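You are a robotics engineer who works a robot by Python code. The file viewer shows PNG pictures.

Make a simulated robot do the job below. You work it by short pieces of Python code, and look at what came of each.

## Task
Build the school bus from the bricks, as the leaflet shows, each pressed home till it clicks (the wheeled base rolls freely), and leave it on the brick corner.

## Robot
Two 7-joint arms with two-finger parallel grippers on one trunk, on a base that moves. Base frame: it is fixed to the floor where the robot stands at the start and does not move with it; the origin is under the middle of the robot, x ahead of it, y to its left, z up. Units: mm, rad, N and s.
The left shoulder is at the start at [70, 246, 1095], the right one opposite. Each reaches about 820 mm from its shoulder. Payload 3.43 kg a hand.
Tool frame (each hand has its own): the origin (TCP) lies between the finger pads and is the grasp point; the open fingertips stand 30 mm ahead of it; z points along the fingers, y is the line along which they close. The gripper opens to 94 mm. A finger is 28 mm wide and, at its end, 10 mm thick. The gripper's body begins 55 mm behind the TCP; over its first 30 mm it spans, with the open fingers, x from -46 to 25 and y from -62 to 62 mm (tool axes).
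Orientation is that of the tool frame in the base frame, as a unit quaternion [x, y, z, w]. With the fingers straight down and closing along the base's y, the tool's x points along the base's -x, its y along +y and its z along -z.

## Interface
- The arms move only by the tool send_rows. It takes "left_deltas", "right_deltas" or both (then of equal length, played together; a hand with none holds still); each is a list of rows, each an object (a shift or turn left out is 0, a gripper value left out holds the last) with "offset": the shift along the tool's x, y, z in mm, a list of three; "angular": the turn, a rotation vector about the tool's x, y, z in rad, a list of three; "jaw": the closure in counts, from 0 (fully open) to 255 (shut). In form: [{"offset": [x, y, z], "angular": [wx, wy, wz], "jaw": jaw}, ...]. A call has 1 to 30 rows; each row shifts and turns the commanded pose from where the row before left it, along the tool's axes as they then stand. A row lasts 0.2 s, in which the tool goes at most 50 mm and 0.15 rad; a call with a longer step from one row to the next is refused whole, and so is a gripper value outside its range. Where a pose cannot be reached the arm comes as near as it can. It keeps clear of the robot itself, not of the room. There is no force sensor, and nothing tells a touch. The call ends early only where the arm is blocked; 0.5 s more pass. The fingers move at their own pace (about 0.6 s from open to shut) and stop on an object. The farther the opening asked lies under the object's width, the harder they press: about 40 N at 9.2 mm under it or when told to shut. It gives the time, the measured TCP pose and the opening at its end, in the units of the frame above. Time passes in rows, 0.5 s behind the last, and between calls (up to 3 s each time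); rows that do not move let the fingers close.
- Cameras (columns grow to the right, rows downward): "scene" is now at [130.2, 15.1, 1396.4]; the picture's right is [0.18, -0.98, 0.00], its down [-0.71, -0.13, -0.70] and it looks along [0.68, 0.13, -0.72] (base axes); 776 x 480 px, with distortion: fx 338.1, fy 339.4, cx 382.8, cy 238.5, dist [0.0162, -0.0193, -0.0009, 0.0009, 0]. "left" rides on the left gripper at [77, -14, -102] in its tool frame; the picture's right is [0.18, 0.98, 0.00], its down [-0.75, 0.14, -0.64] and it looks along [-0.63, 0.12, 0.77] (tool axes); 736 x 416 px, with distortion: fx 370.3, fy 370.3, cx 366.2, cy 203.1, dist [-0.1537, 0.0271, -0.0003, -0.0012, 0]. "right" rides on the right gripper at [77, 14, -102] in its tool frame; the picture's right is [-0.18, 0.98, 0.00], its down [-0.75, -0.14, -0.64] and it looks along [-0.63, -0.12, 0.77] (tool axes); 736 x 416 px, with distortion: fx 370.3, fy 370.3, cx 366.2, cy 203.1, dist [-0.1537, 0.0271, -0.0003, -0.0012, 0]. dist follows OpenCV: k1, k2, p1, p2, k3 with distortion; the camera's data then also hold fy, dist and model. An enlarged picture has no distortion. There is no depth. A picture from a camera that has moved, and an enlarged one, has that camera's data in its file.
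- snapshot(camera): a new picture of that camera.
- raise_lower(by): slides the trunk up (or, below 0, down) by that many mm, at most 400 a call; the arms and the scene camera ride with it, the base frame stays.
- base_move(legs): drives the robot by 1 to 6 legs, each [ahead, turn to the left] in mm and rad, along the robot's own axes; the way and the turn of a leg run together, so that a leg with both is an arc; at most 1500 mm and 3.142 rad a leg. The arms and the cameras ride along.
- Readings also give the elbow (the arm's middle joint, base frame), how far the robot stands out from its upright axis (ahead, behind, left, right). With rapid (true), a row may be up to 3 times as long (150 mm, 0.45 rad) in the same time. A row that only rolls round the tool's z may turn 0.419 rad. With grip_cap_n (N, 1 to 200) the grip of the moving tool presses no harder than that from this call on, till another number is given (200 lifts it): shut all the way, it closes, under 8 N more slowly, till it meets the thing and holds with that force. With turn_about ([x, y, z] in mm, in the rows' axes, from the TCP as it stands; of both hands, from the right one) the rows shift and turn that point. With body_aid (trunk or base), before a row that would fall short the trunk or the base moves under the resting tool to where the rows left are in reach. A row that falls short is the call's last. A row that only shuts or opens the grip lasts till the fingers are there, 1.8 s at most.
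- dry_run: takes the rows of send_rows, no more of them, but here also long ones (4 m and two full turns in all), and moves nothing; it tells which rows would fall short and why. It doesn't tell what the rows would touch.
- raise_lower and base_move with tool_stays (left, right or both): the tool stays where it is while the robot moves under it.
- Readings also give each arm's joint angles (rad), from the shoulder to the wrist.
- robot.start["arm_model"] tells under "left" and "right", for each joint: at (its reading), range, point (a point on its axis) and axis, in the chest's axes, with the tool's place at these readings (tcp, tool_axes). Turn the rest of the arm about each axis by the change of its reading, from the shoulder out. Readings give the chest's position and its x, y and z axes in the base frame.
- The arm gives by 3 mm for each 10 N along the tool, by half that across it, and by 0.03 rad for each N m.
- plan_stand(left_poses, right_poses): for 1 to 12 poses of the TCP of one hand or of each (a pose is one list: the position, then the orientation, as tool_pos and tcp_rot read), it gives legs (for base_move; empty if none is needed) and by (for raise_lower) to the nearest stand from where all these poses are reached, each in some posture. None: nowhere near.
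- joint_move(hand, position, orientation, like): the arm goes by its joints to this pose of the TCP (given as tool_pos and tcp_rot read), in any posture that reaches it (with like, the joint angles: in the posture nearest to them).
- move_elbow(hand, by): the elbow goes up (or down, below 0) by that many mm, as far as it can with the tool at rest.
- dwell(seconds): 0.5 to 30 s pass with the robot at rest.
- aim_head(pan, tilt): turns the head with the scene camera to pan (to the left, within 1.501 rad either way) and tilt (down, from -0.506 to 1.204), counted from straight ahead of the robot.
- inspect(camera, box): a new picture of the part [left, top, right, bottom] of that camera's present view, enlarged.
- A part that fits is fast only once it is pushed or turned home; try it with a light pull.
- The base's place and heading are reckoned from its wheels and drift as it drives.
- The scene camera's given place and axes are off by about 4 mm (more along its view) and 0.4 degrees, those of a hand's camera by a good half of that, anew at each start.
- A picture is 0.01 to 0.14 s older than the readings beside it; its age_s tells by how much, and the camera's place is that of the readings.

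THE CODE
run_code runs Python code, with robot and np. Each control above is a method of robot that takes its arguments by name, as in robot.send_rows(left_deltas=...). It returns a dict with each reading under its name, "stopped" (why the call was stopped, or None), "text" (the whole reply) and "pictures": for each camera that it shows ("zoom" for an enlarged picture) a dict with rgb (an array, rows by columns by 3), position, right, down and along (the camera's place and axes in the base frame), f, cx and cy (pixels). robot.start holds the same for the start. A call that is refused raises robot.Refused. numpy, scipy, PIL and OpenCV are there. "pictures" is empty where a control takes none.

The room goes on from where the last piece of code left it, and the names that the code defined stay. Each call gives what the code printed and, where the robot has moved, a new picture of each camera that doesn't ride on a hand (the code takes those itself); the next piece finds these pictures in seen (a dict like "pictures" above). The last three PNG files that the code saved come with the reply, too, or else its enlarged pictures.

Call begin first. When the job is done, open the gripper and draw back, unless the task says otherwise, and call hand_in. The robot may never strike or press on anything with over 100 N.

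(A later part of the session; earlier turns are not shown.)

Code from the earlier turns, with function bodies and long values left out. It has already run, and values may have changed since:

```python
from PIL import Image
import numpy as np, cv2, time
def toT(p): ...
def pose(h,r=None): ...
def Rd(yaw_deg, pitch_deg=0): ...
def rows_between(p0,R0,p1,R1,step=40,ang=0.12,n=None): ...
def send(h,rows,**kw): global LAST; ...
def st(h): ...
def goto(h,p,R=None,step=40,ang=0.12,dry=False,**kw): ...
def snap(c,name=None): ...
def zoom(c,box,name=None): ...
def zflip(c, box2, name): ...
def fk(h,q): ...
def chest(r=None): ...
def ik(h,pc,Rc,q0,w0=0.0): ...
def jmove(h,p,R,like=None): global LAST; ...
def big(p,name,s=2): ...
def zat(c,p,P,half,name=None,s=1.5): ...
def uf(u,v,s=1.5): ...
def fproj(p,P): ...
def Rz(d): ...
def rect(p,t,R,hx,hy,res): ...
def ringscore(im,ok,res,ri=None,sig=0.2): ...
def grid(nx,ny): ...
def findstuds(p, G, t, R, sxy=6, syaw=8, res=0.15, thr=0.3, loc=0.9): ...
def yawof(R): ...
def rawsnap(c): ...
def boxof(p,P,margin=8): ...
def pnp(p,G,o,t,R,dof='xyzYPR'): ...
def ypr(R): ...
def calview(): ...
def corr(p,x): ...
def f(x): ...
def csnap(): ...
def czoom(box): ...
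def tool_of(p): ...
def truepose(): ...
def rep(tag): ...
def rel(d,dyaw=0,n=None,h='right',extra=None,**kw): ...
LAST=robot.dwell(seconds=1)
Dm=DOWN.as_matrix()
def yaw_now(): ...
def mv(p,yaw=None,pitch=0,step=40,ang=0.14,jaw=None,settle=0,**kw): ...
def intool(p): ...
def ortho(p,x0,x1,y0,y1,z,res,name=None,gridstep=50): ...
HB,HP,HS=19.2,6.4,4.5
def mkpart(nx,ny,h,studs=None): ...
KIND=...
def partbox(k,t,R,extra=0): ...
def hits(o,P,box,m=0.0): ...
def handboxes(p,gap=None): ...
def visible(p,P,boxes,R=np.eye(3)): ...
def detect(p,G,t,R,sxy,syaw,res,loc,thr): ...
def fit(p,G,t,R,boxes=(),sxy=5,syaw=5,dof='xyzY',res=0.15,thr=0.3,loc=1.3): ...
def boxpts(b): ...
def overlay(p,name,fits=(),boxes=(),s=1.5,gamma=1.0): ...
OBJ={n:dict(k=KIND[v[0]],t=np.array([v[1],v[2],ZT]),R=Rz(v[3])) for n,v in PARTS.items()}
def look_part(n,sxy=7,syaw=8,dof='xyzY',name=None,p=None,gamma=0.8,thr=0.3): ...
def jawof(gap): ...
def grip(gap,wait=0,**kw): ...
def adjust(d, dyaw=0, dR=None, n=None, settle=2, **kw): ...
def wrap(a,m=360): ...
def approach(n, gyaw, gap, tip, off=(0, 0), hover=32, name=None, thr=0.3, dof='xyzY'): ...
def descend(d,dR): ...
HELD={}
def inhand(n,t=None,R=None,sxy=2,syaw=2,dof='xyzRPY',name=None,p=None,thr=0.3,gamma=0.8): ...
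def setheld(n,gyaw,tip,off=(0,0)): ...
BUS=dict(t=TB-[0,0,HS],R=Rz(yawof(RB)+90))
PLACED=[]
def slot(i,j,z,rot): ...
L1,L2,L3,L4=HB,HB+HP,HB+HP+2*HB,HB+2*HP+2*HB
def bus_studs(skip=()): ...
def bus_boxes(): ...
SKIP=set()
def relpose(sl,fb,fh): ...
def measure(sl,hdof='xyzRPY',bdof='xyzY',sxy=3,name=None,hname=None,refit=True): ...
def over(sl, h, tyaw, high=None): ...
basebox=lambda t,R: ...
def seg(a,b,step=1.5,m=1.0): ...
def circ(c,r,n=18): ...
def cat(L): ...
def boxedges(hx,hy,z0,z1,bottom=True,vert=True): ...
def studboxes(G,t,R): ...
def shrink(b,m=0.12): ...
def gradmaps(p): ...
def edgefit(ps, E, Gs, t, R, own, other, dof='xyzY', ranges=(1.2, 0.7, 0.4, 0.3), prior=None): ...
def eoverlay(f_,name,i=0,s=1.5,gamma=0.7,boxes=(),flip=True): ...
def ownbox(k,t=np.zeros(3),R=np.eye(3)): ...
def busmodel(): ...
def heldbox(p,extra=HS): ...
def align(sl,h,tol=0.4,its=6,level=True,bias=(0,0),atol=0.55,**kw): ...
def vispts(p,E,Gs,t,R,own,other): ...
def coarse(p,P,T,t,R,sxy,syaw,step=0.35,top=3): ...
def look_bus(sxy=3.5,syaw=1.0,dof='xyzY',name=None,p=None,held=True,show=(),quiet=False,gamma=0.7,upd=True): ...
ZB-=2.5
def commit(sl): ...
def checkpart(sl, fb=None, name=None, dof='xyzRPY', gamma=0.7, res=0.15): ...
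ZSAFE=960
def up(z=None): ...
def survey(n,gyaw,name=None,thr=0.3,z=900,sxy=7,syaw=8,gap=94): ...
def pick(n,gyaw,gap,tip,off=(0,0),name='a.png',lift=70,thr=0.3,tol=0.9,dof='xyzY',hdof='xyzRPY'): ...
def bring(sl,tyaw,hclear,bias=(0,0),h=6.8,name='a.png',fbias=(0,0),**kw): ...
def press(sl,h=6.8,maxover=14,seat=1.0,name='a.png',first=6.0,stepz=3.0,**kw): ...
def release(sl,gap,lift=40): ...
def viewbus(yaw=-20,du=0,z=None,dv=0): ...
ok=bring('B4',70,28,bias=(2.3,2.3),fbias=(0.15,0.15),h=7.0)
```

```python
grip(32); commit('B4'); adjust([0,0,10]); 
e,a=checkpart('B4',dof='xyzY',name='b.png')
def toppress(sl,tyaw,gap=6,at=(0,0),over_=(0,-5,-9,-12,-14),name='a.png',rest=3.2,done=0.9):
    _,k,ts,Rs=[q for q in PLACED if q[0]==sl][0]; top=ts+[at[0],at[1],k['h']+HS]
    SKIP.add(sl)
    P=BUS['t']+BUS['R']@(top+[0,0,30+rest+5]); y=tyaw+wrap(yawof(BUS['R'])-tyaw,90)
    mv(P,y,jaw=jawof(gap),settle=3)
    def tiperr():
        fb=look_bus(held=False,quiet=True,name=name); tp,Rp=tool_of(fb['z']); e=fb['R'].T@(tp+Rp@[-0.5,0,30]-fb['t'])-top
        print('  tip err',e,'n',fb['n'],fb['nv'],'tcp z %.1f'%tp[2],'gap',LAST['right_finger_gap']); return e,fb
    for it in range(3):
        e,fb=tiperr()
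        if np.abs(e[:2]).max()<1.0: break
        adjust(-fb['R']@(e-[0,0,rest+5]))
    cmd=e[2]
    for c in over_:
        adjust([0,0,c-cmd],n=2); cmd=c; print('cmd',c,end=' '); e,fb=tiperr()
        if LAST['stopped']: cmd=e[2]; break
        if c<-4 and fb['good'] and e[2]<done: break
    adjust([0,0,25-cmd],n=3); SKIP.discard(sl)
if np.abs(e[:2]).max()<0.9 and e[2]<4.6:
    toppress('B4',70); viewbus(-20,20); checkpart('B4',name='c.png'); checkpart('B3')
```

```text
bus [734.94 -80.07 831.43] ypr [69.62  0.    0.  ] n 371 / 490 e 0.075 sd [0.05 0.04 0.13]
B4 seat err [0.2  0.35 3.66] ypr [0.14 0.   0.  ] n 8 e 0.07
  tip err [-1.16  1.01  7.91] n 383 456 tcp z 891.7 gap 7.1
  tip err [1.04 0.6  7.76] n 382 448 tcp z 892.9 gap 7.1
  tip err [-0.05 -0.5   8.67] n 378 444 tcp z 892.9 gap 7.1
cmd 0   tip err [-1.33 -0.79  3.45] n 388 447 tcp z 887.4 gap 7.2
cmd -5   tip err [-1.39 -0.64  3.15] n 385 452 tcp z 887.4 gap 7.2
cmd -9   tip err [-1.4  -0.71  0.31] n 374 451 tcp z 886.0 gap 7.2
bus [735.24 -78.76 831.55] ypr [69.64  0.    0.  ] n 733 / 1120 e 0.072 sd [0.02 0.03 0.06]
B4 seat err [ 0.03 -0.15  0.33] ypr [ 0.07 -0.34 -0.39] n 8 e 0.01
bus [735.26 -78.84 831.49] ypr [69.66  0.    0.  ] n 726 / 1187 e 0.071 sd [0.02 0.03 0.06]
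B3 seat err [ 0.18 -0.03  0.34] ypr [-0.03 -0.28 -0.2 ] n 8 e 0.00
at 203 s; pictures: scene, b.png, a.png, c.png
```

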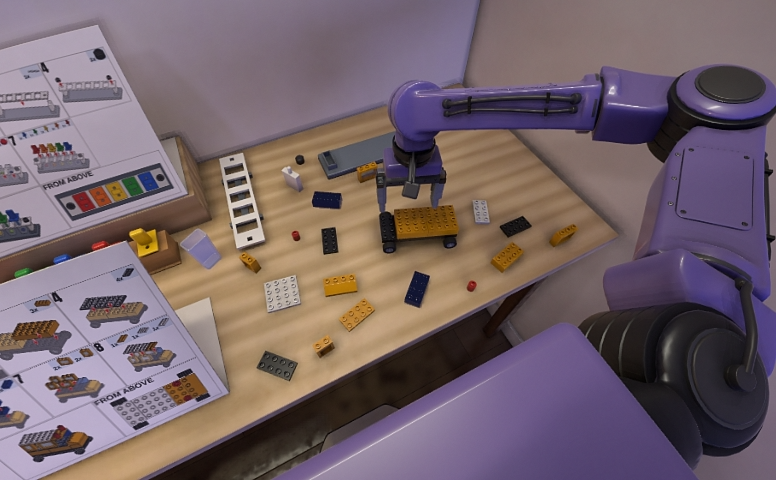

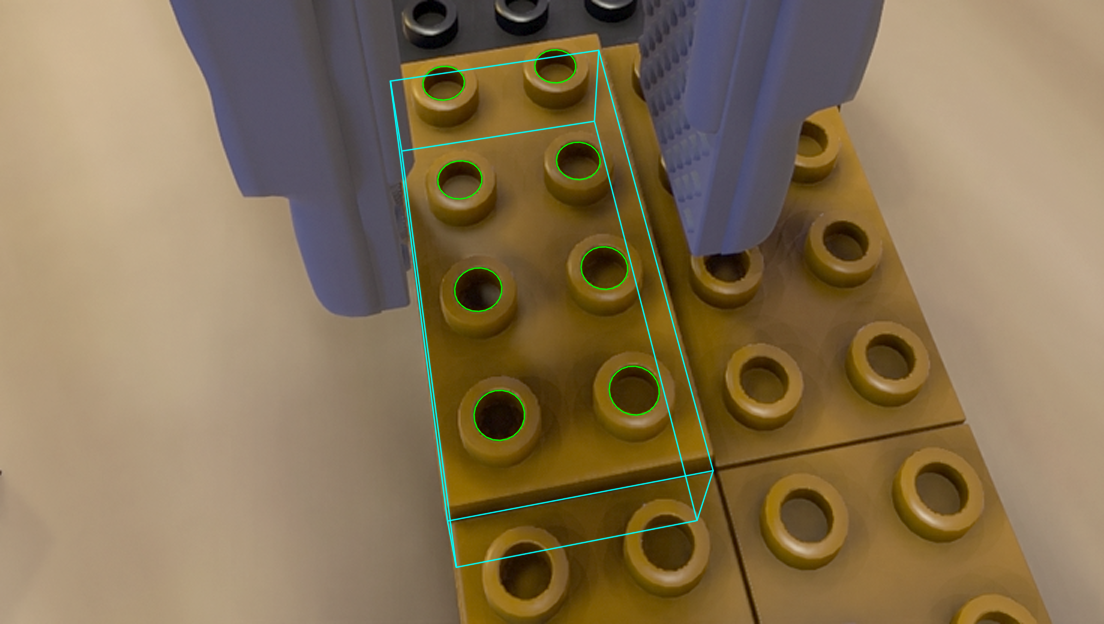

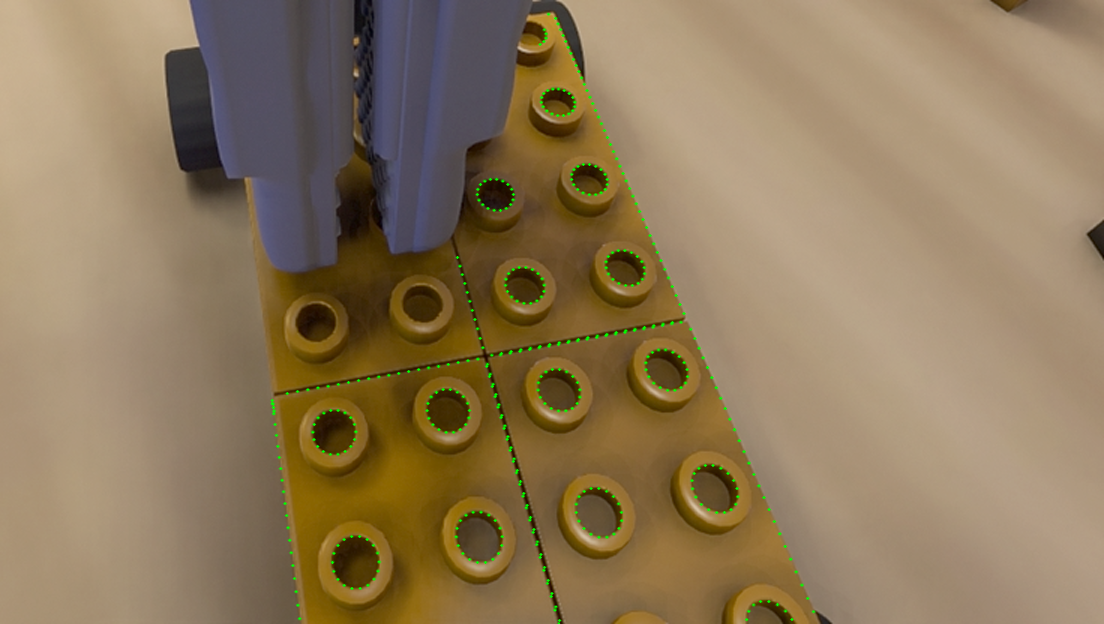

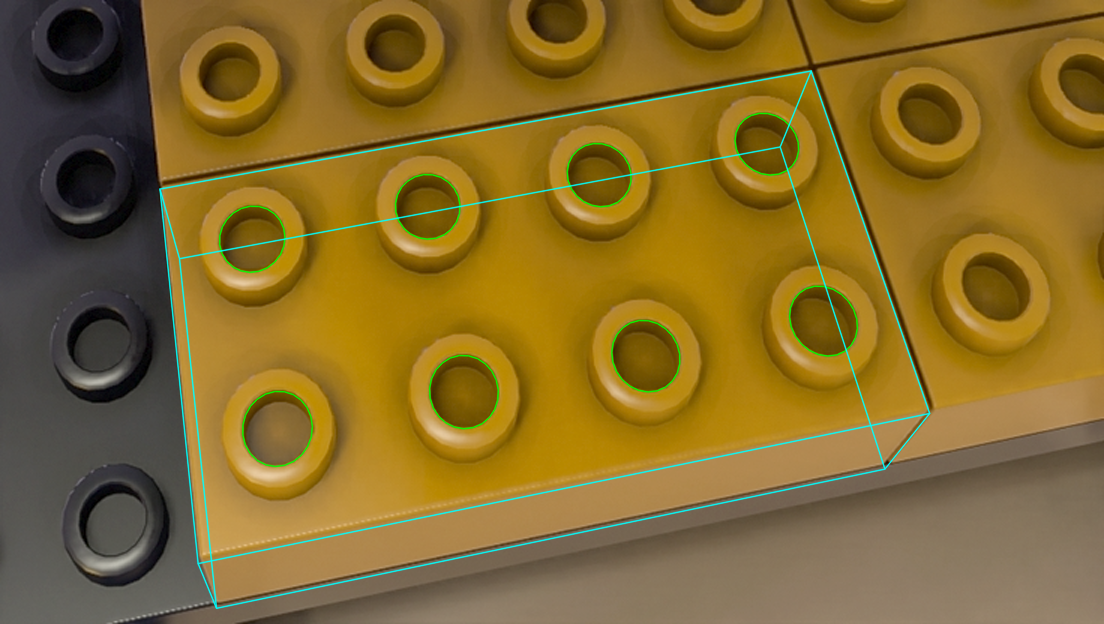

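```python
survey('Y5',90,name='b.png')
f_=pick('Y5',90,80,7.5,name='b.png')
ok=bring('B5',70,28,bias=(2.2,0),fbias=(0.15,0))
if ok: print(press('B5'))
```

```text
Y5 t [ 596.62 -217.23  799.25] ypr [-75.6   0.    0. ] n 8 / 8 e 0.016
   q [ 2.04  1.97  0.97  2.32 -1.19 -1.92  0.75] out [465.0, 272.0, 564.0, 593.0]
Y5 t [ 595.16 -217.44  799.17] ypr [-75.6   0.    0. ] n 8 / 8 e 0.014
 to go [ -0.63   2.06 -26.13] turn [-0.19 -0.07  0.12]
Y5 t [ 595.64 -217.11  799.33] ypr [-75.59   0.     0.  ] n 8 / 8 e 0.027
  rest [ 0.19 -1.49  0.29]
Y5 t [ 595.51 -217.69  800.03] ypr [-75.66   0.     0.  ] n 8 / 8 e 0.025
  rest [-0.02  0.78 -0.59]
Y5 in hand [-0.8  -0.05 37.89] ypr [-89.84  -0.     0.56] n 8 / 8 e 0.023 gap 62.3
   q [ 1.79  0.92  1.13  1.9  -1.09 -1.52  0.18]
B5 err [ 1.75  1.7  27.12] ypr [ 0.09 -0.26 -0.75] | bus n 330/374 e 0.06 [735.44 -80.42 831.44] 69.63 | hand [-0.85 -0.21 38.04] n 8 e 0.03 tcp z 896.6
B5 err [ 1.39  0.57 27.88] ypr [ 0.05 -0.3  -0.75] | bus n 323/376 e 0.07 [735.49 -79.08 832.65] 69.60 | hand [-0.85 -0.21 38.04]  tcp z 898.6
B5 err [ 1.34 -0.79 27.69] ypr [ 0.04 -0.2  -0.7 ] | bus n 334/374 e 0.06 [735.47 -79.19 831.99] 69.65 | hand [-0.85 -0.21 38.04]  tcp z 897.7
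B5 err [ 2.54  0.07 27.51] ypr [ 0.06 -0.21 -0.66] | bus n 339/378 e 0.07 [735.02 -78.98 831.77] 69.59 | hand [-0.85 -0.21 38.04]  tcp z 897.3
B5 err [1.83 1.2  7.22] ypr [ 0.04 -0.29 -0.67] | bus n 315/351 e 0.05 [736.32 -79.84 831.37] 69.71 | hand [-0.85 -0.21 38.04]  tcp z 876.6
B5 err [ 0.26 -0.69  5.96] ypr [ 0.02 -0.24 -0.66] | bus n 292/320 e 0.05 [735.42 -79.92 832.06] 69.76 | hand [-0.85 -0.21 38.04]  tcp z 876.1
B5 err [0.38 0.27 6.64] ypr [-0.02 -0.17 -0.76] | bus n 295/326 e 0.05 [735.9  -80.87 831.32] 69.71 | hand [-0.85 -0.21 38.04]  tcp z 876.0
aligned True
B5 err [ 0.7  -0.28  2.52] ypr [-0.08 -0.22 -0.79] | bus n 289/324 e 0.05 [736.51 -79.87 833.24] 69.88 | hand [-0.93 -0.2  38.11] n 8 e 0.03 tcp z 873.9
  cmd -2.2 B5 err [ 0.7  -0.29  2.24] ypr [-0.05 -0.31 -0.82] | bus n 292/329 e 0.05 [736.74 -79.28 833.28] 69.88 | hand [-0.91 -0.2  38.09] n 8 e 0.03 tcp z 873.6
  cmd -5.2 B5 err [ 0.71 -0.25  2.04] ypr [-0.04 -0.43 -0.99] | bus n 303/337 e 0.05 [736.57 -78.66 831.48] 69.85 | hand [-0.91 -0.21 38.08] n 8 e 0.03 tcp z 871.6
  cmd -8.2 B5 err [ 0.7  -0.25  1.77] ypr [-0.03 -0.53 -1.07] | bus n 298/330 e 0.05 [736.6  -78.6  831.44] 69.85 | hand [-0.91 -0.2  38.07] n 8 e 0.03 tcp z 871.3
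  cmd -11.2 B5 err [ 0.74 -0.28 -0.34] ypr [-0.04 -0.63 -1.18] | bus n 289/327 e 0.05 [736.13 -79.2  832.32] 69.89 | hand [-0.9  -0.2  38.07] n 8 e 0.03 tcp z 870.0
True
at 228 s; pictures: scene, b.png, a.png
```

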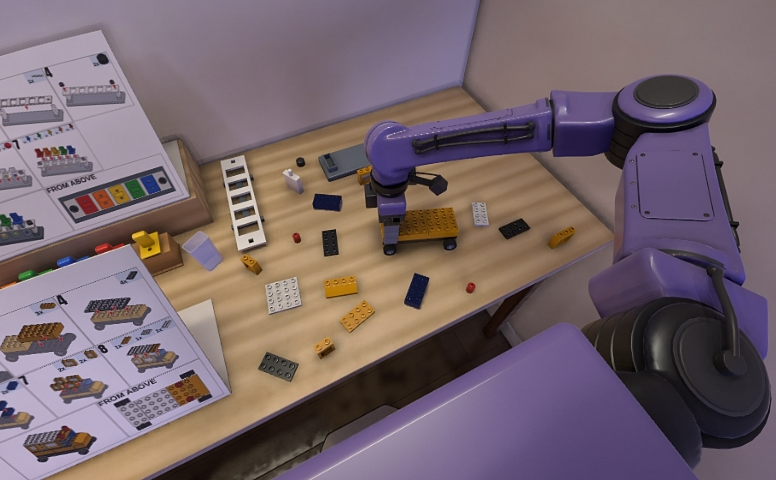

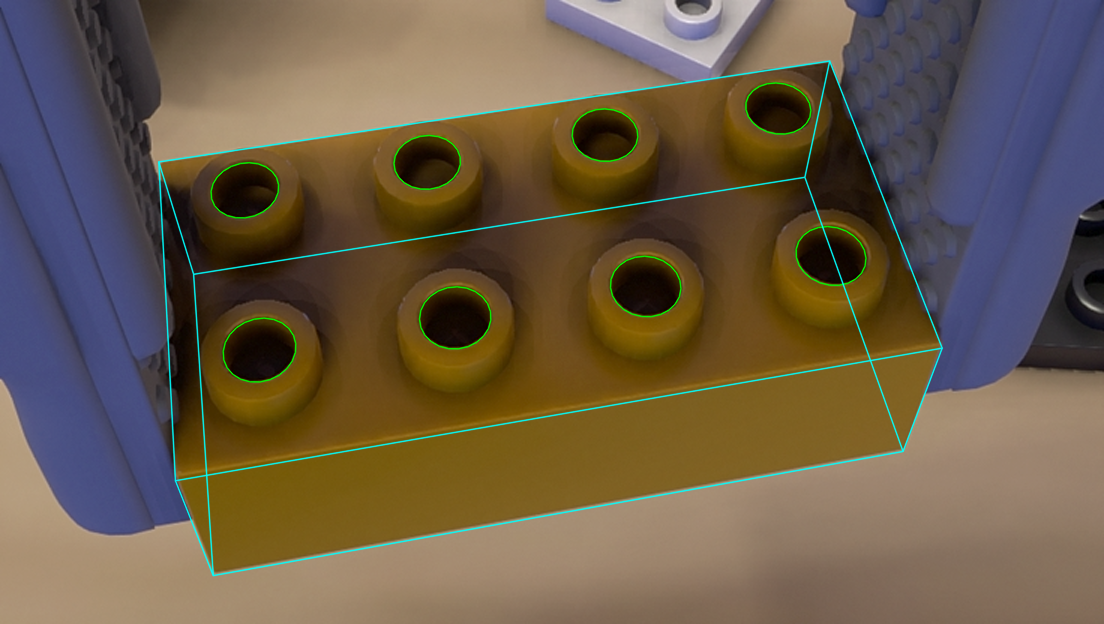

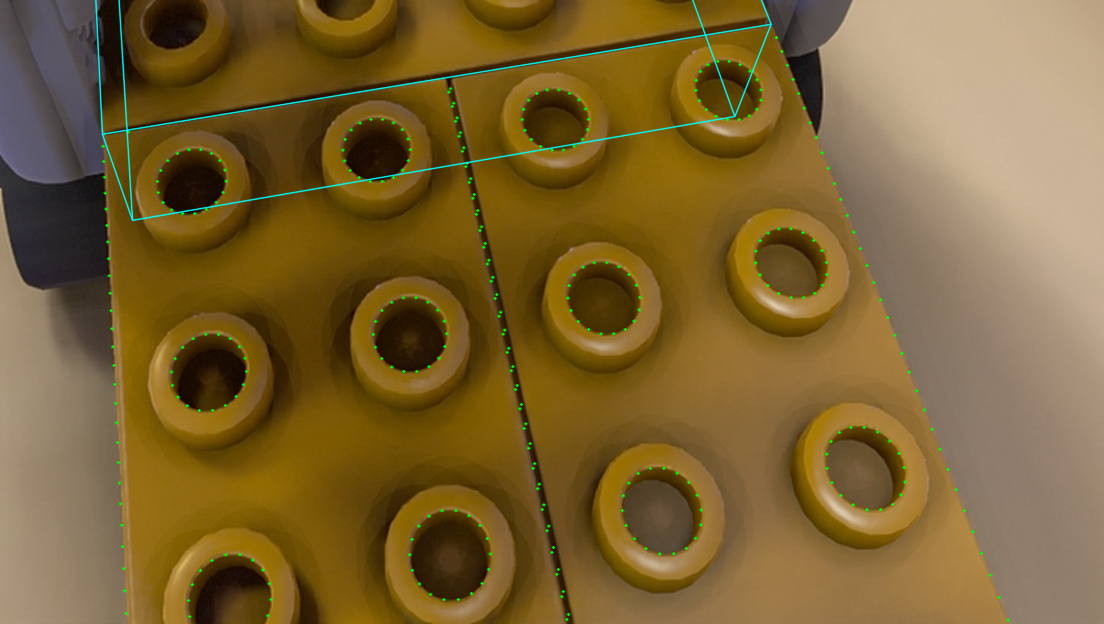

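```python
release('B5',76); viewbus(-20,40); checkpart('B5',name='c.png')
for nm,k in KIND.items():
    if nm not in('slope','rnd'): k['E']=boxedges(k['nx']*8-0.22,k['ny']*8-0.22,0.1,k['h']-0.1)
def fitpart(z,k,t,R,oth,sxy,syaw,dof):
    own=[(c,r_,h-0.2) for c,r_,h in ownbox(k)]
    P,T=vispts(z,k['E'],k['G'],t,R,own,oth); st_=coarse(z,P,T,t,R,sxy,syaw,top=3)
    f_=max([edgefit([z],k['E'],k['G'],t_,R_,own,oth,dof,ranges=(0.9,0.6,0.4,0.3)) for _,t_,R_ in st_],key=lambda f:f['n']); f_['z']=z
    if f_['n']<0.35*f_['nv']: f_['e']=9
    return f_
def look_part(n,sxy=7,syaw=8,dof='xyzY',name=None,p=None,gamma=0.7,thr=0.3):
    ob=OBJ[n]; k=ob['k']; p=p or csnap()
    z=czoom(boxof(p,boxpts(partbox(k,ob['t'],ob['R'],HS)),6+sxy*1.5))
    f_=fitpart(z,k,ob['t'],ob['R'],handboxes(z),max(sxy,3.5),syaw if k['name']!='rnd' else 0,dof if k['name']!='rnd' else dof.replace('Y',''))
    print(n,'t',f_['t'],'ypr',ypr(f_['R']),'n',f_['n'],'/',f_['nv'],'e %.3f'%f_['e'])
    if name: eoverlay(f_,name,gamma=gamma)
    return f_
def inhand(n,sxy=1.5,syaw=1.0,dof='xyzRPY',name=None,p=None,thr=0.3,gamma=0.7):
    k=OBJ[n]['k']; p=p or csnap(); tp,Rp=tool_of(p); t,R=HELD['t'],HELD['R']
    z=czoom(boxof(p,boxpts(partbox(k,tp+Rp@t,Rp@R,HS)),8)); tp,Rp=tool_of(z)
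    if k['name']=='rnd': syaw=0; dof=dof.replace('Y','')
    f_=fitpart(z,k,tp+Rp@t,Rp@R,handboxes(z)+bus_boxes(),sxy,syaw,dof)
    th,Rh=Rp.T@(f_['t']-tp),Rp.T@f_['R']
    print(n,'in hand',th,'ypr',ypr(Dm@Rh),'n',f_['n'],'/',f_['nv'],'e %.3f'%f_['e'],'gap',LAST['right_finger_gap'])
    if f_['e']<0.2: HELD.update(n=n,t=th,R=Rh)
    if name: eoverlay(f_,name,gamma=gamma)
    return f_
survey('K2',0,name='a.png',z=885)
```

```text
bus [736.65 -80.39 831.57] ypr [69.87  0.    0.  ] n 766 / 1234 e 0.075 sd [0.02 0.04 0.07]
B5 seat err [0.4  0.12 0.98] ypr [ 0.04 -0.1  -1.06] n 8 e 0.01
K2 t [ 903.33 -153.22  798.89] ypr [-25.72   0.     0.  ] n 311 / 339 e 0.070
   q [ 1.74  0.69  1.    1.05 -0.79 -1.47  1.17] out [685.0, 272.0, 563.0, 485.0]
at 236 s; pictures: scene, c.png, a.png
```

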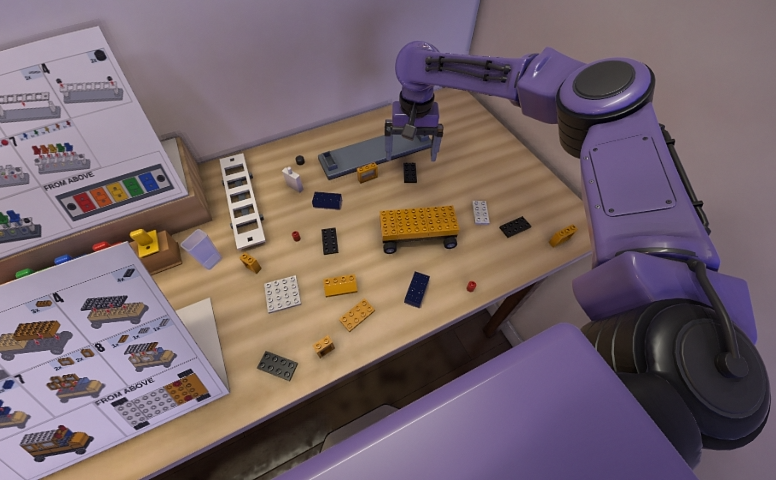

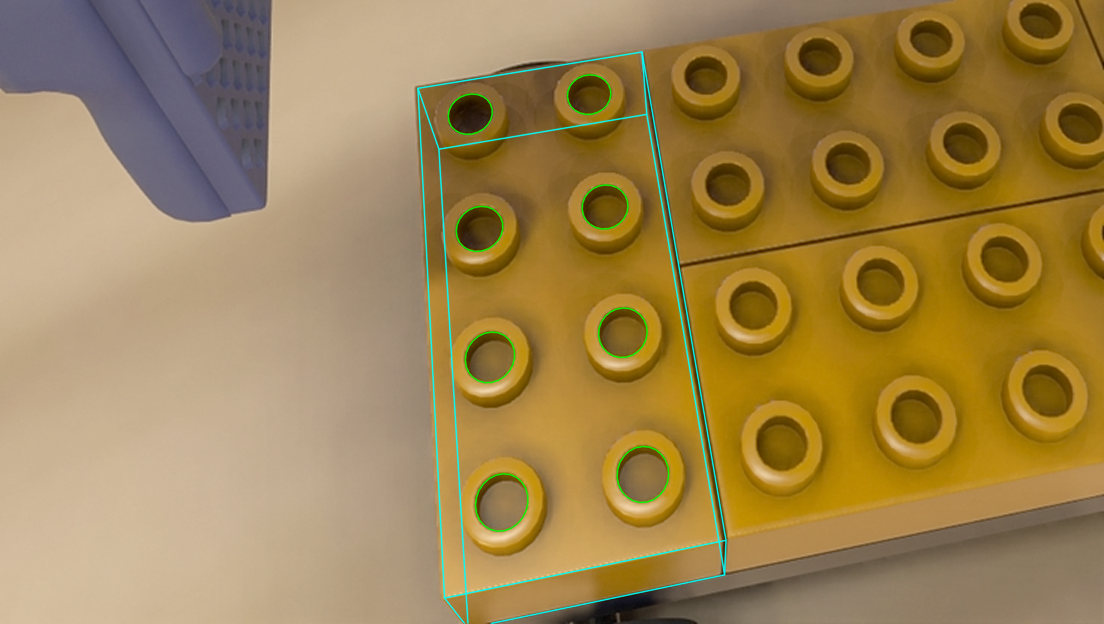

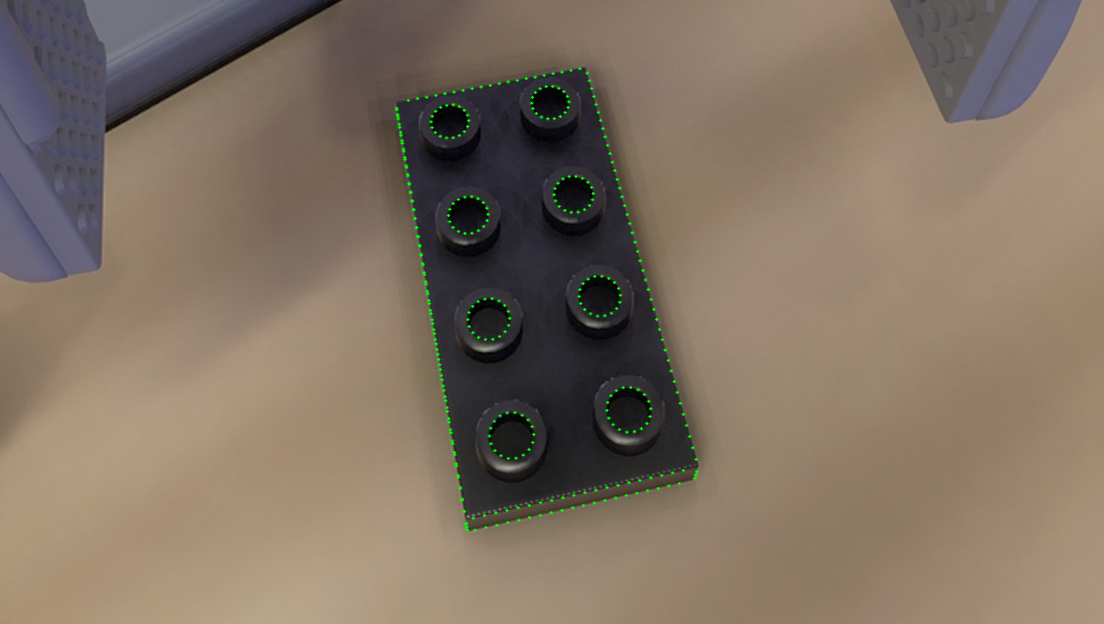

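```python
def seats(name=None,only=None):
    # all stud rims in one picture: free 6-dof pose of the whole, then each part's own offset with its xy held
    p=csnap(); fb=look_bus(held=False,p=p,quiet=True); z=fb['z']; E,G,own=busmodel(); none=(np.zeros((0,3)),np.zeros((0,3)))
    fa=edgefit([z],none,G,fb['t'],fb['R'],own,handboxes(z),'xyzRPY',ranges=(0.6,0.4,0.3)); out=[]
    for n,k,t,R in PLACED:
        if only and n not in only: continue
        Gi=t+k['G']@R.T; m=np.array([np.linalg.norm(G-g,axis=1).min()<0.1 for g in Gi])
        if m.sum()==0: continue
        rest=np.array([g for g in G if np.linalg.norm(Gi-g,axis=1).min()>0.1])
        try:
            fr=edgefit([z],none,rest,fa['t'],fa['R'],own,handboxes(z),'xyzRPY',ranges=(0.4,0.3))
            f1=edgefit([z],none,Gi[m],fr['t'],fr['R'],own,handboxes(z),'z',ranges=(2.0,1.2,0.6,0.3))
            out.append(f"{n}: dz {f1['t'][2]-fr['t'][2]:+.2f} ({f1['n']}/{f1['nv']})")
        except Exception as ex: out.append(f'{n}: ?')
    print('seats',' '.join(out),'| tilt',ypr(fa['R']))
    if name: eoverlay(fa,name)
    return fa
up(); viewbus(-20,15,z=935); seats('a.png'); up(); viewbus(70,40,z=925); seats('b.png'); viewbus(160,15,z=935); seats('c.png')
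```

```text
seats B1: dz -0.17 (113/113) B2: dz -0.06 (131/144) B3: dz +0.07 (144/144) B4: dz +0.35 (138/144) B5: dz -0.10 (66/135) | tilt [69.9  -0.4  -0.04]
seats B1: ? B2: ? B3: dz -0.50 (90/108) B4: dz +0.48 (93/102) B5: dz -0.03 (61/144) | tilt [70.03 -0.23 -0.15]
seats B1: dz -0.44 (104/124) B2: dz +0.48 (101/130) B3: dz -0.59 (113/144) B4: dz -0.21 (131/144) B5: dz +0.70 (93/144) | tilt [69.76  0.02 -0.05]
at 245 s; pictures: scene, a.png, b.png, c.png
```

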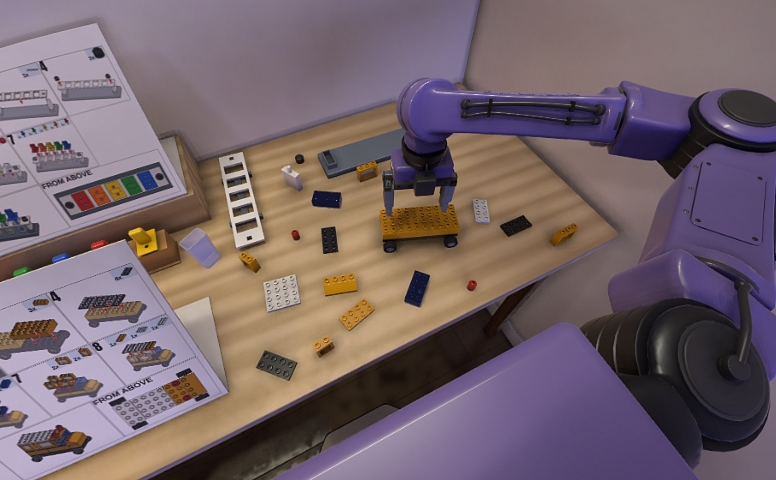

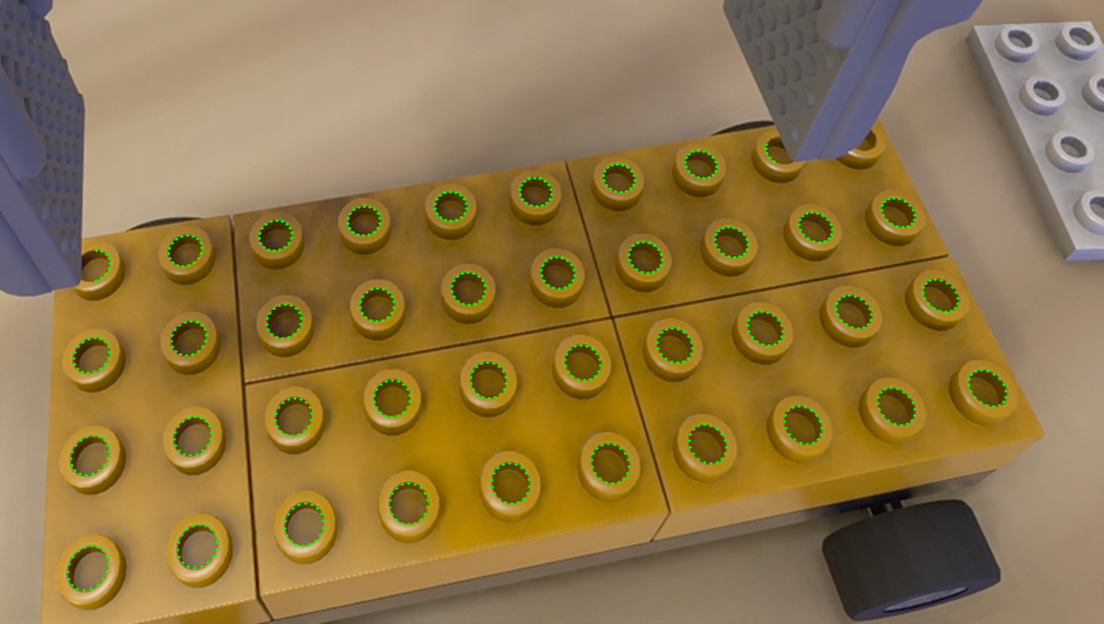

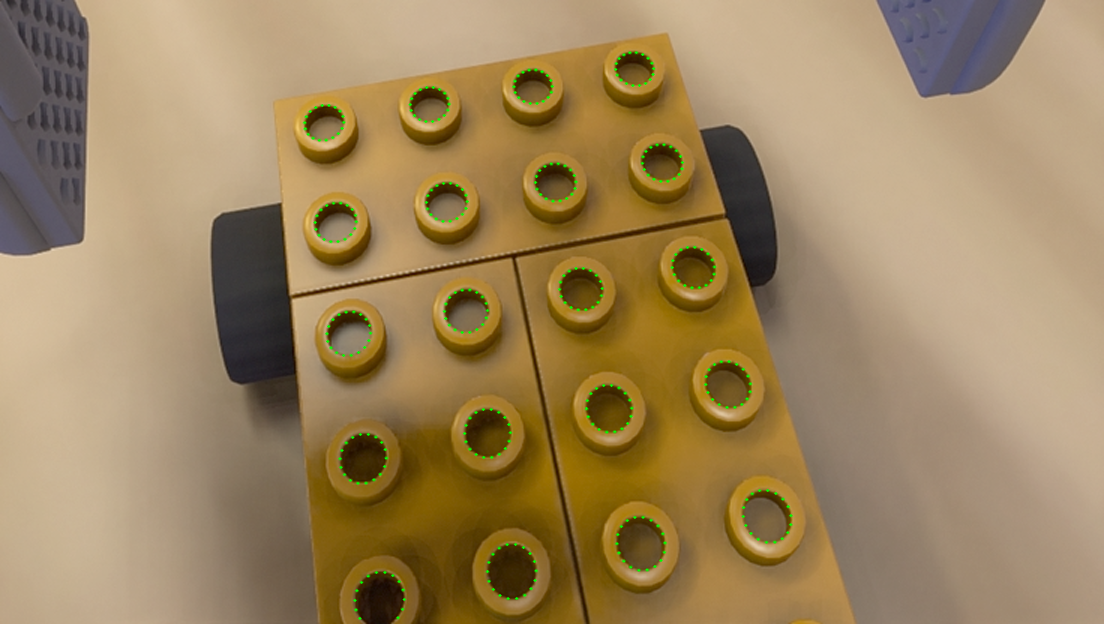

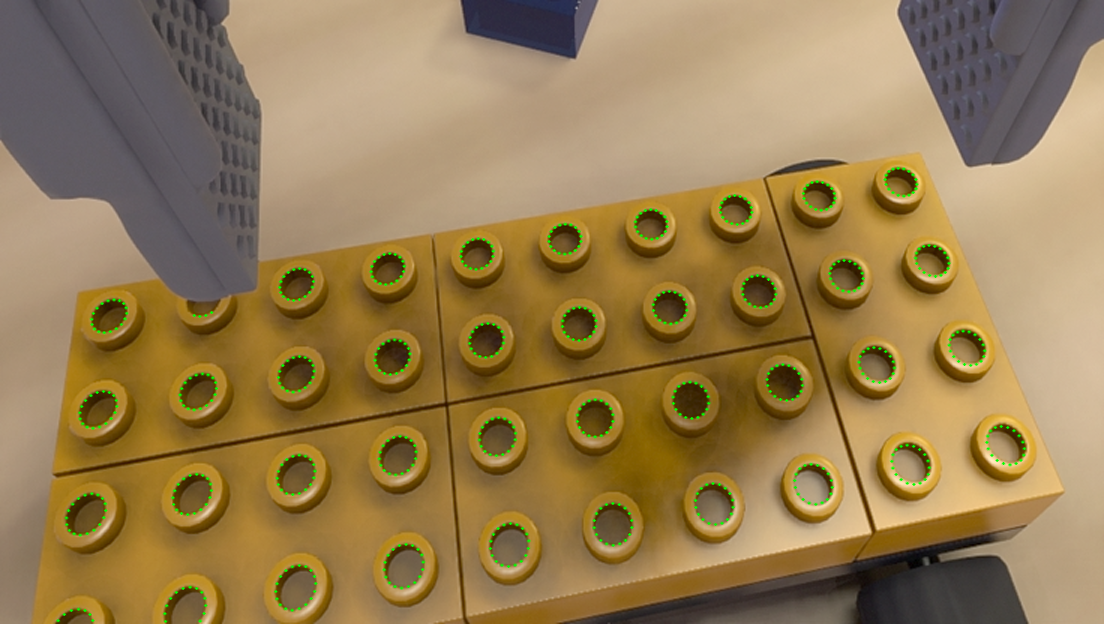

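```python
def sideview(yaw,target,dist=120,z=885,pitch=22,name='a.png',half=(45,12),gamma=0.6,go=True):
    # target in bus frame; the hand stands dist behind it along yaw
    T=BUS['t']+BUS['R']@np.array(target,float)
    if go:
        P=T-Rz(yaw)@[dist,0,0]; p0,_=pose('right'); up(); mv([P[0],P[1],max(ZSAFE,z)],yaw,pitch,jaw=0); mv([P[0],P[1],z],yaw,pitch,settle=2)
    p=csnap(); z_=czoom(boxof(p,T+np.array([[0,a*half[0],b*half[1]] for a in(-1,1) for b in(-1,1)])@Rz(yaw).T,4))
    im=(255*(z_['rgb']/255.)**gamma).astype(np.uint8); Image.fromarray(im[::-1,::-1]).resize((1472,832),Image.LANCZOS).save(name); return z_
z=sideview(160,(40,-32,5),dist=75,z=885,pitch=20); st('right')
```

```text
right pos [849.5  -79.96 883.8 ] yaw,pitch,roll [160.   -19.92   0.16] gap 94.0 q [ 1.55  0.64  1.33  1.05 -0.59 -1.96 -1.79] chest z 1147.7
at 249 s; pictures: scene, a.png
```

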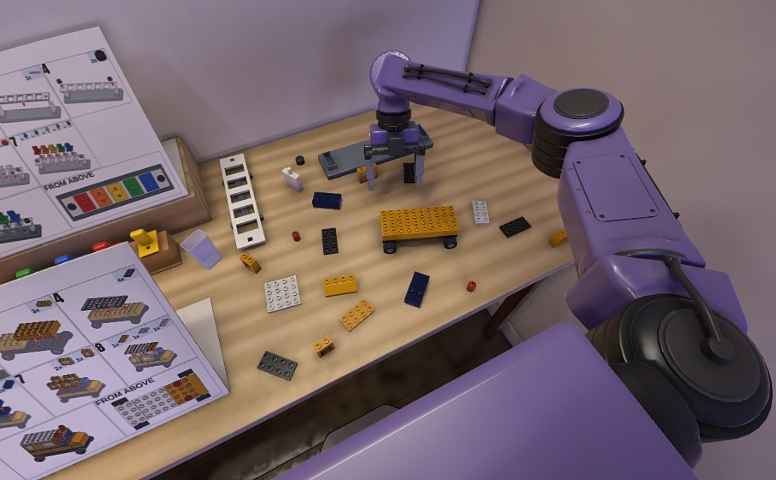

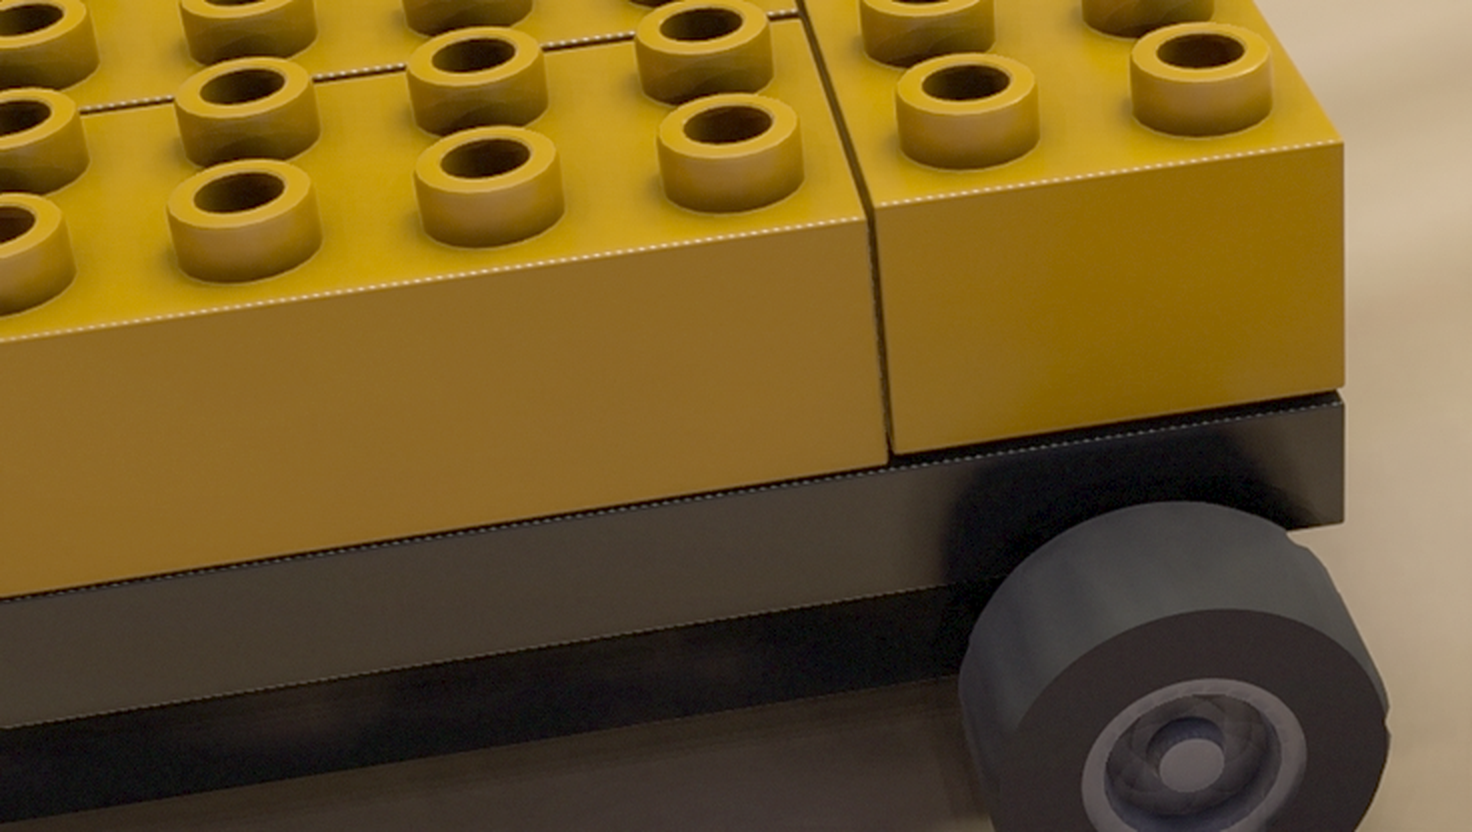

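```python
def pressat(pts,ztop,tyaw,gap=6,over_=13,clear=8,name=None,first_up=True):
    # pts: (x,y) in the bus frame; ztop: height of the stud tops when home
    y=tyaw+wrap(yawof(BUS['R'])-tyaw,90)
    def tiperr(top,nm=None):
        fb=look_bus(held=False,quiet=True,name=nm); tp,Rp=tool_of(fb['z']); return fb['R'].T@(tp+Rp@[-0.5,0,30]-fb['t'])-top,fb
    for i,(x_,y_) in enumerate(pts):
        top=np.array([x_,y_,ztop]); P=BUS['t']+BUS['R']@(top+[0,0,30+clear]); P[2]+=ZB-BUS['t'][2]
        if i==0 and first_up:
            up(); mv([P[0],P[1],max(ZSAFE,P[2]+20)],y,jaw=jawof(gap))
        mv(P,y,jaw=jawof(gap),settle=2)
        for it in range(3):
            e,fb=tiperr(top); assert fb['good']
            if np.abs(e[:2]).max()<1.6: break
            adjust(-fb['R']@(e-[0,0,clear]))
        e0=e.copy(); cmd=e[2]
        adjust([0,0,-cmd-1],n=2,settle=0); adjust([0,0,-(over_-1)],n=4,settle=3); cmd=-over_
        e,fb=tiperr(top,name); print('press',(x_,y_),'from',e0,'-> tip err',e,'n',fb['n'],fb['nv'],LAST['stopped'] or '')
        if LAST['stopped']: cmd=e[2]
        adjust([0,0,clear+2-cmd],n=3,settle=0)
pressat([(64,-16),(64,16)],L1+HS,70)
z=sideview(160,(40,-32,5),dist=75,z=885,pitch=20)
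```

```text
press (64, -16) from [ 1.22 -0.97  7.66] -> tip err [ 1.26 -1.08 -0.34] n 390 480 
press (64, 16) from [-0.23  0.62  7.61] -> tip err [ 0.25  0.58 -0.46] n 434 565
at 268 s; pictures: scene, a.png
```

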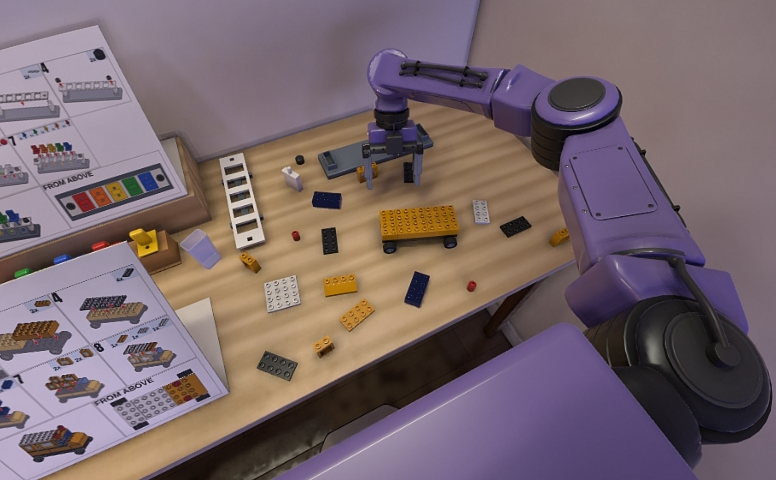

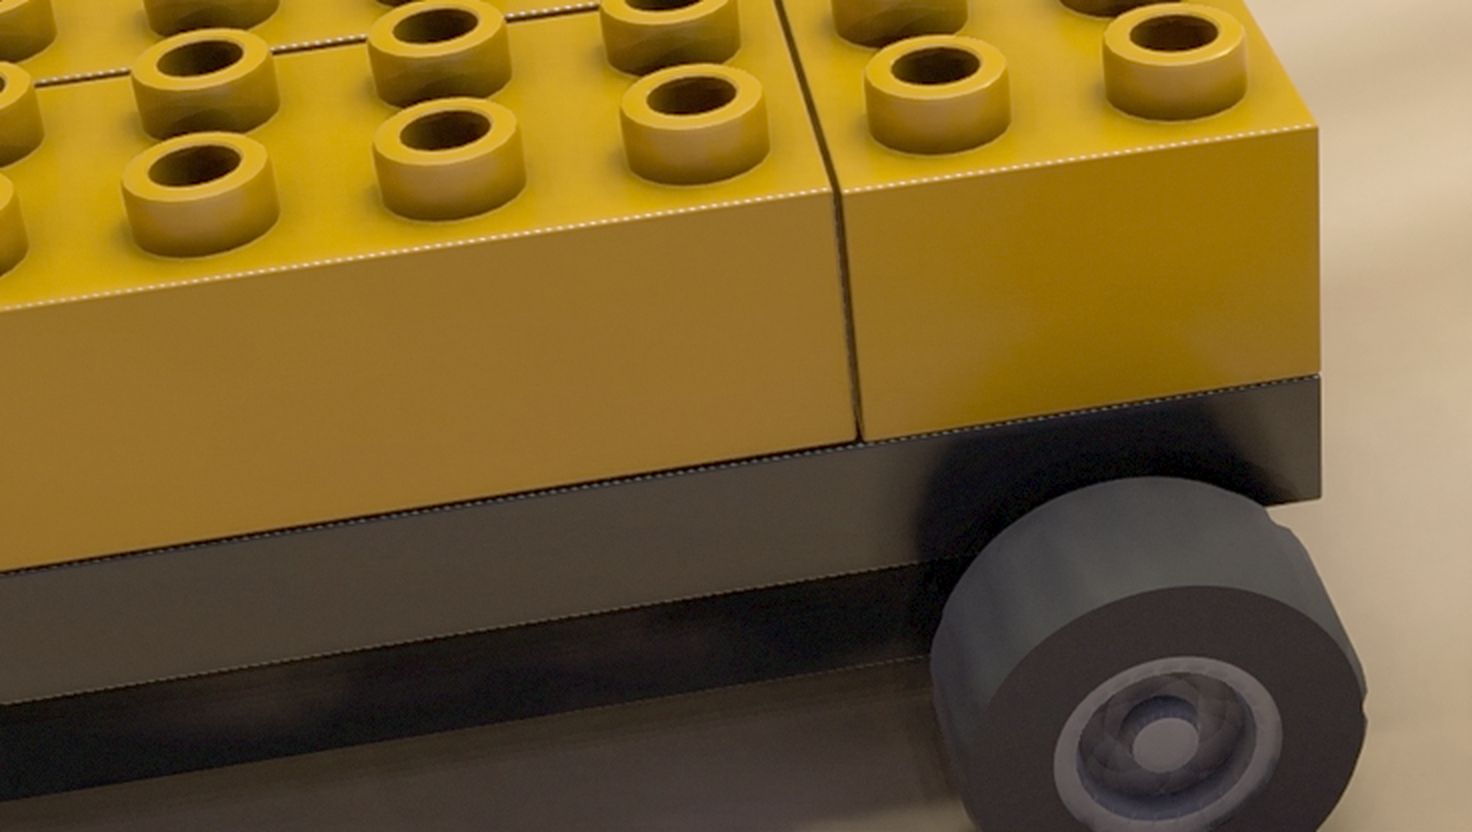

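```python
pressat([(32,-16),(32,16),(0,16),(0,-16),(-32,-16),(-32,16)],L1+HS,70)
pressat([(-62,16),(-62,-16)],L1+HS,-20,first_up=False)
z=sideview(160,(0,-32,5),dist=75,z=885,pitch=20,half=(82,14))
```

```text
press (32, -16) from [0.19 0.   7.87] -> tip err [ 0.43 -0.29  0.15] n 476 671 
press (32, 16) from [0.59 0.68 8.85] -> tip err [0.7  0.81 0.14] n 475 636 
press (0, 16) from [ 0.31 -0.58  7.05] -> tip err [ 0.05 -0.56 -0.18] n 418 540 
press (0, -16) from [ 0.13 -0.64  7.97] -> tip err [ 0.24 -1.19  0.25] n 445 679 
press (-32, -16) from [-0.89 -0.24  7.95] -> tip err [-1.56 -0.97  0.29] n 415 699 
press (-32, 16) from [ 0.48 -0.44  8.81] -> tip err [ 0.52 -0.43  0.03] n 428 555 
press (-62, 16) from [1.24 0.91 7.33] -> tip err [1.26 0.93 0.59] n 693 1214 
press (-62, -16) from [ 0.13 -0.98  8.34] -> tip err [-0.21  0.07  0.22] n 833 1320
at 323 s; pictures: scene, a.png
```

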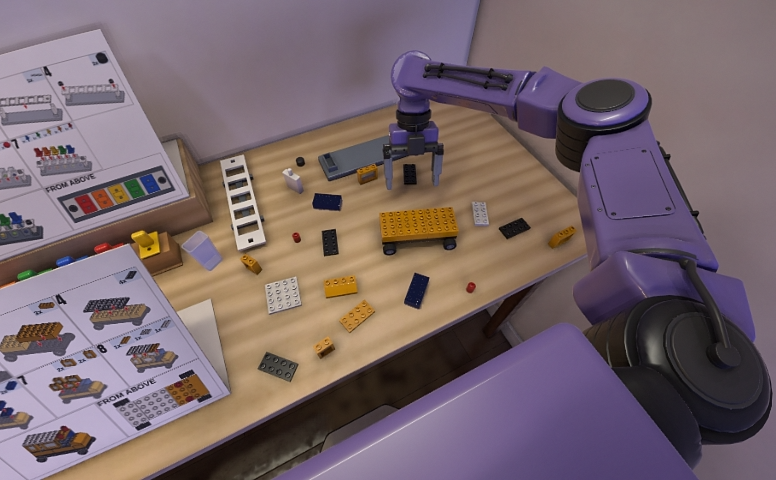

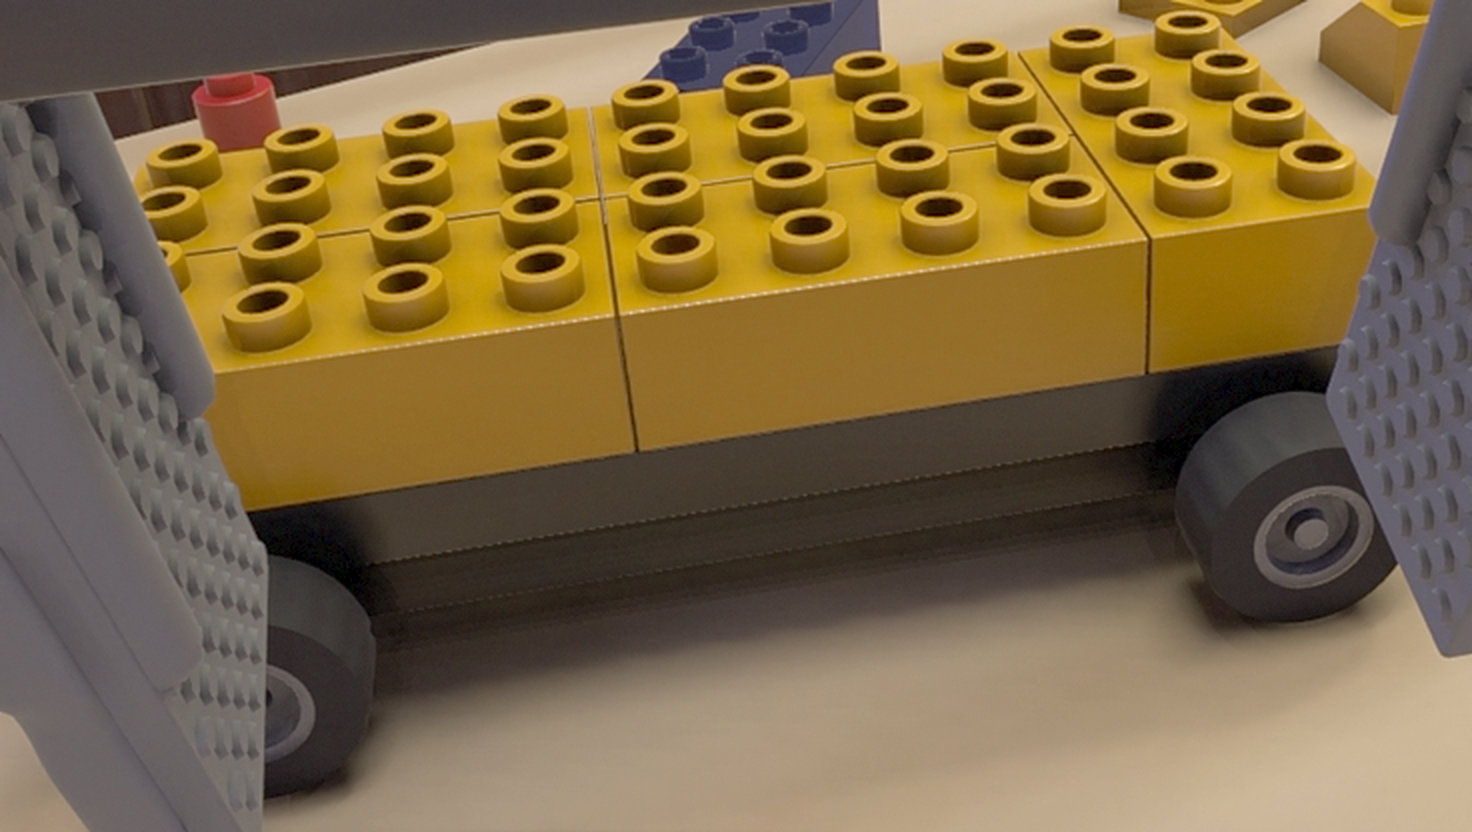

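```python
z=sideview(-20,(0,32,5),dist=40,z=895,pitch=10,half=(82,14),name='c.png'); st('right')
survey('K2',0,z=885)
f_=pick('K2',0,50,2.3,name='b.png')
```

```text
right pos [668.28 -55.3  896.3 ] yaw,pitch,roll [-19.94  -9.76  -0.04] gap 93.6 q [ 2.18  1.18  0.7   2.36 -1.4  -1.41  1.91] chest z 1146.9
K2 t [ 902.57 -153.44  798.96] ypr [-25.75   0.     0.  ] n 282 / 339 e 0.072
   q [ 1.8   0.68  0.91  1.07 -0.73 -1.44  1.12] out [682.0, 272.0, 562.0, 485.0]
K2 t [ 906.53 -152.09  799.77] ypr [-23.06   0.     0.  ] n 20 / 325 e 9.000
 to go [  4.98   1.58 -15.05] turn [-0.06 -0.09  2.81]
Traceback (most recent call last):
  File "code56", line 4, in <module>
    f_=pick('K2',0,50,2.3,name='b.png')
  File "code43", line 14, in pick
    f_,d,dR=approach(n,gyaw,gap,tip,off,thr=thr,dof=dof); assert f_['e']<0.15 and np.abs(d[:2]).max()<6
                                                                 ^^^^^^^^^^^^^^^^^^^^^^^^^^^^^^^^^^^^^^
AssertionError
at 336 s; pictures: scene, c.png
```

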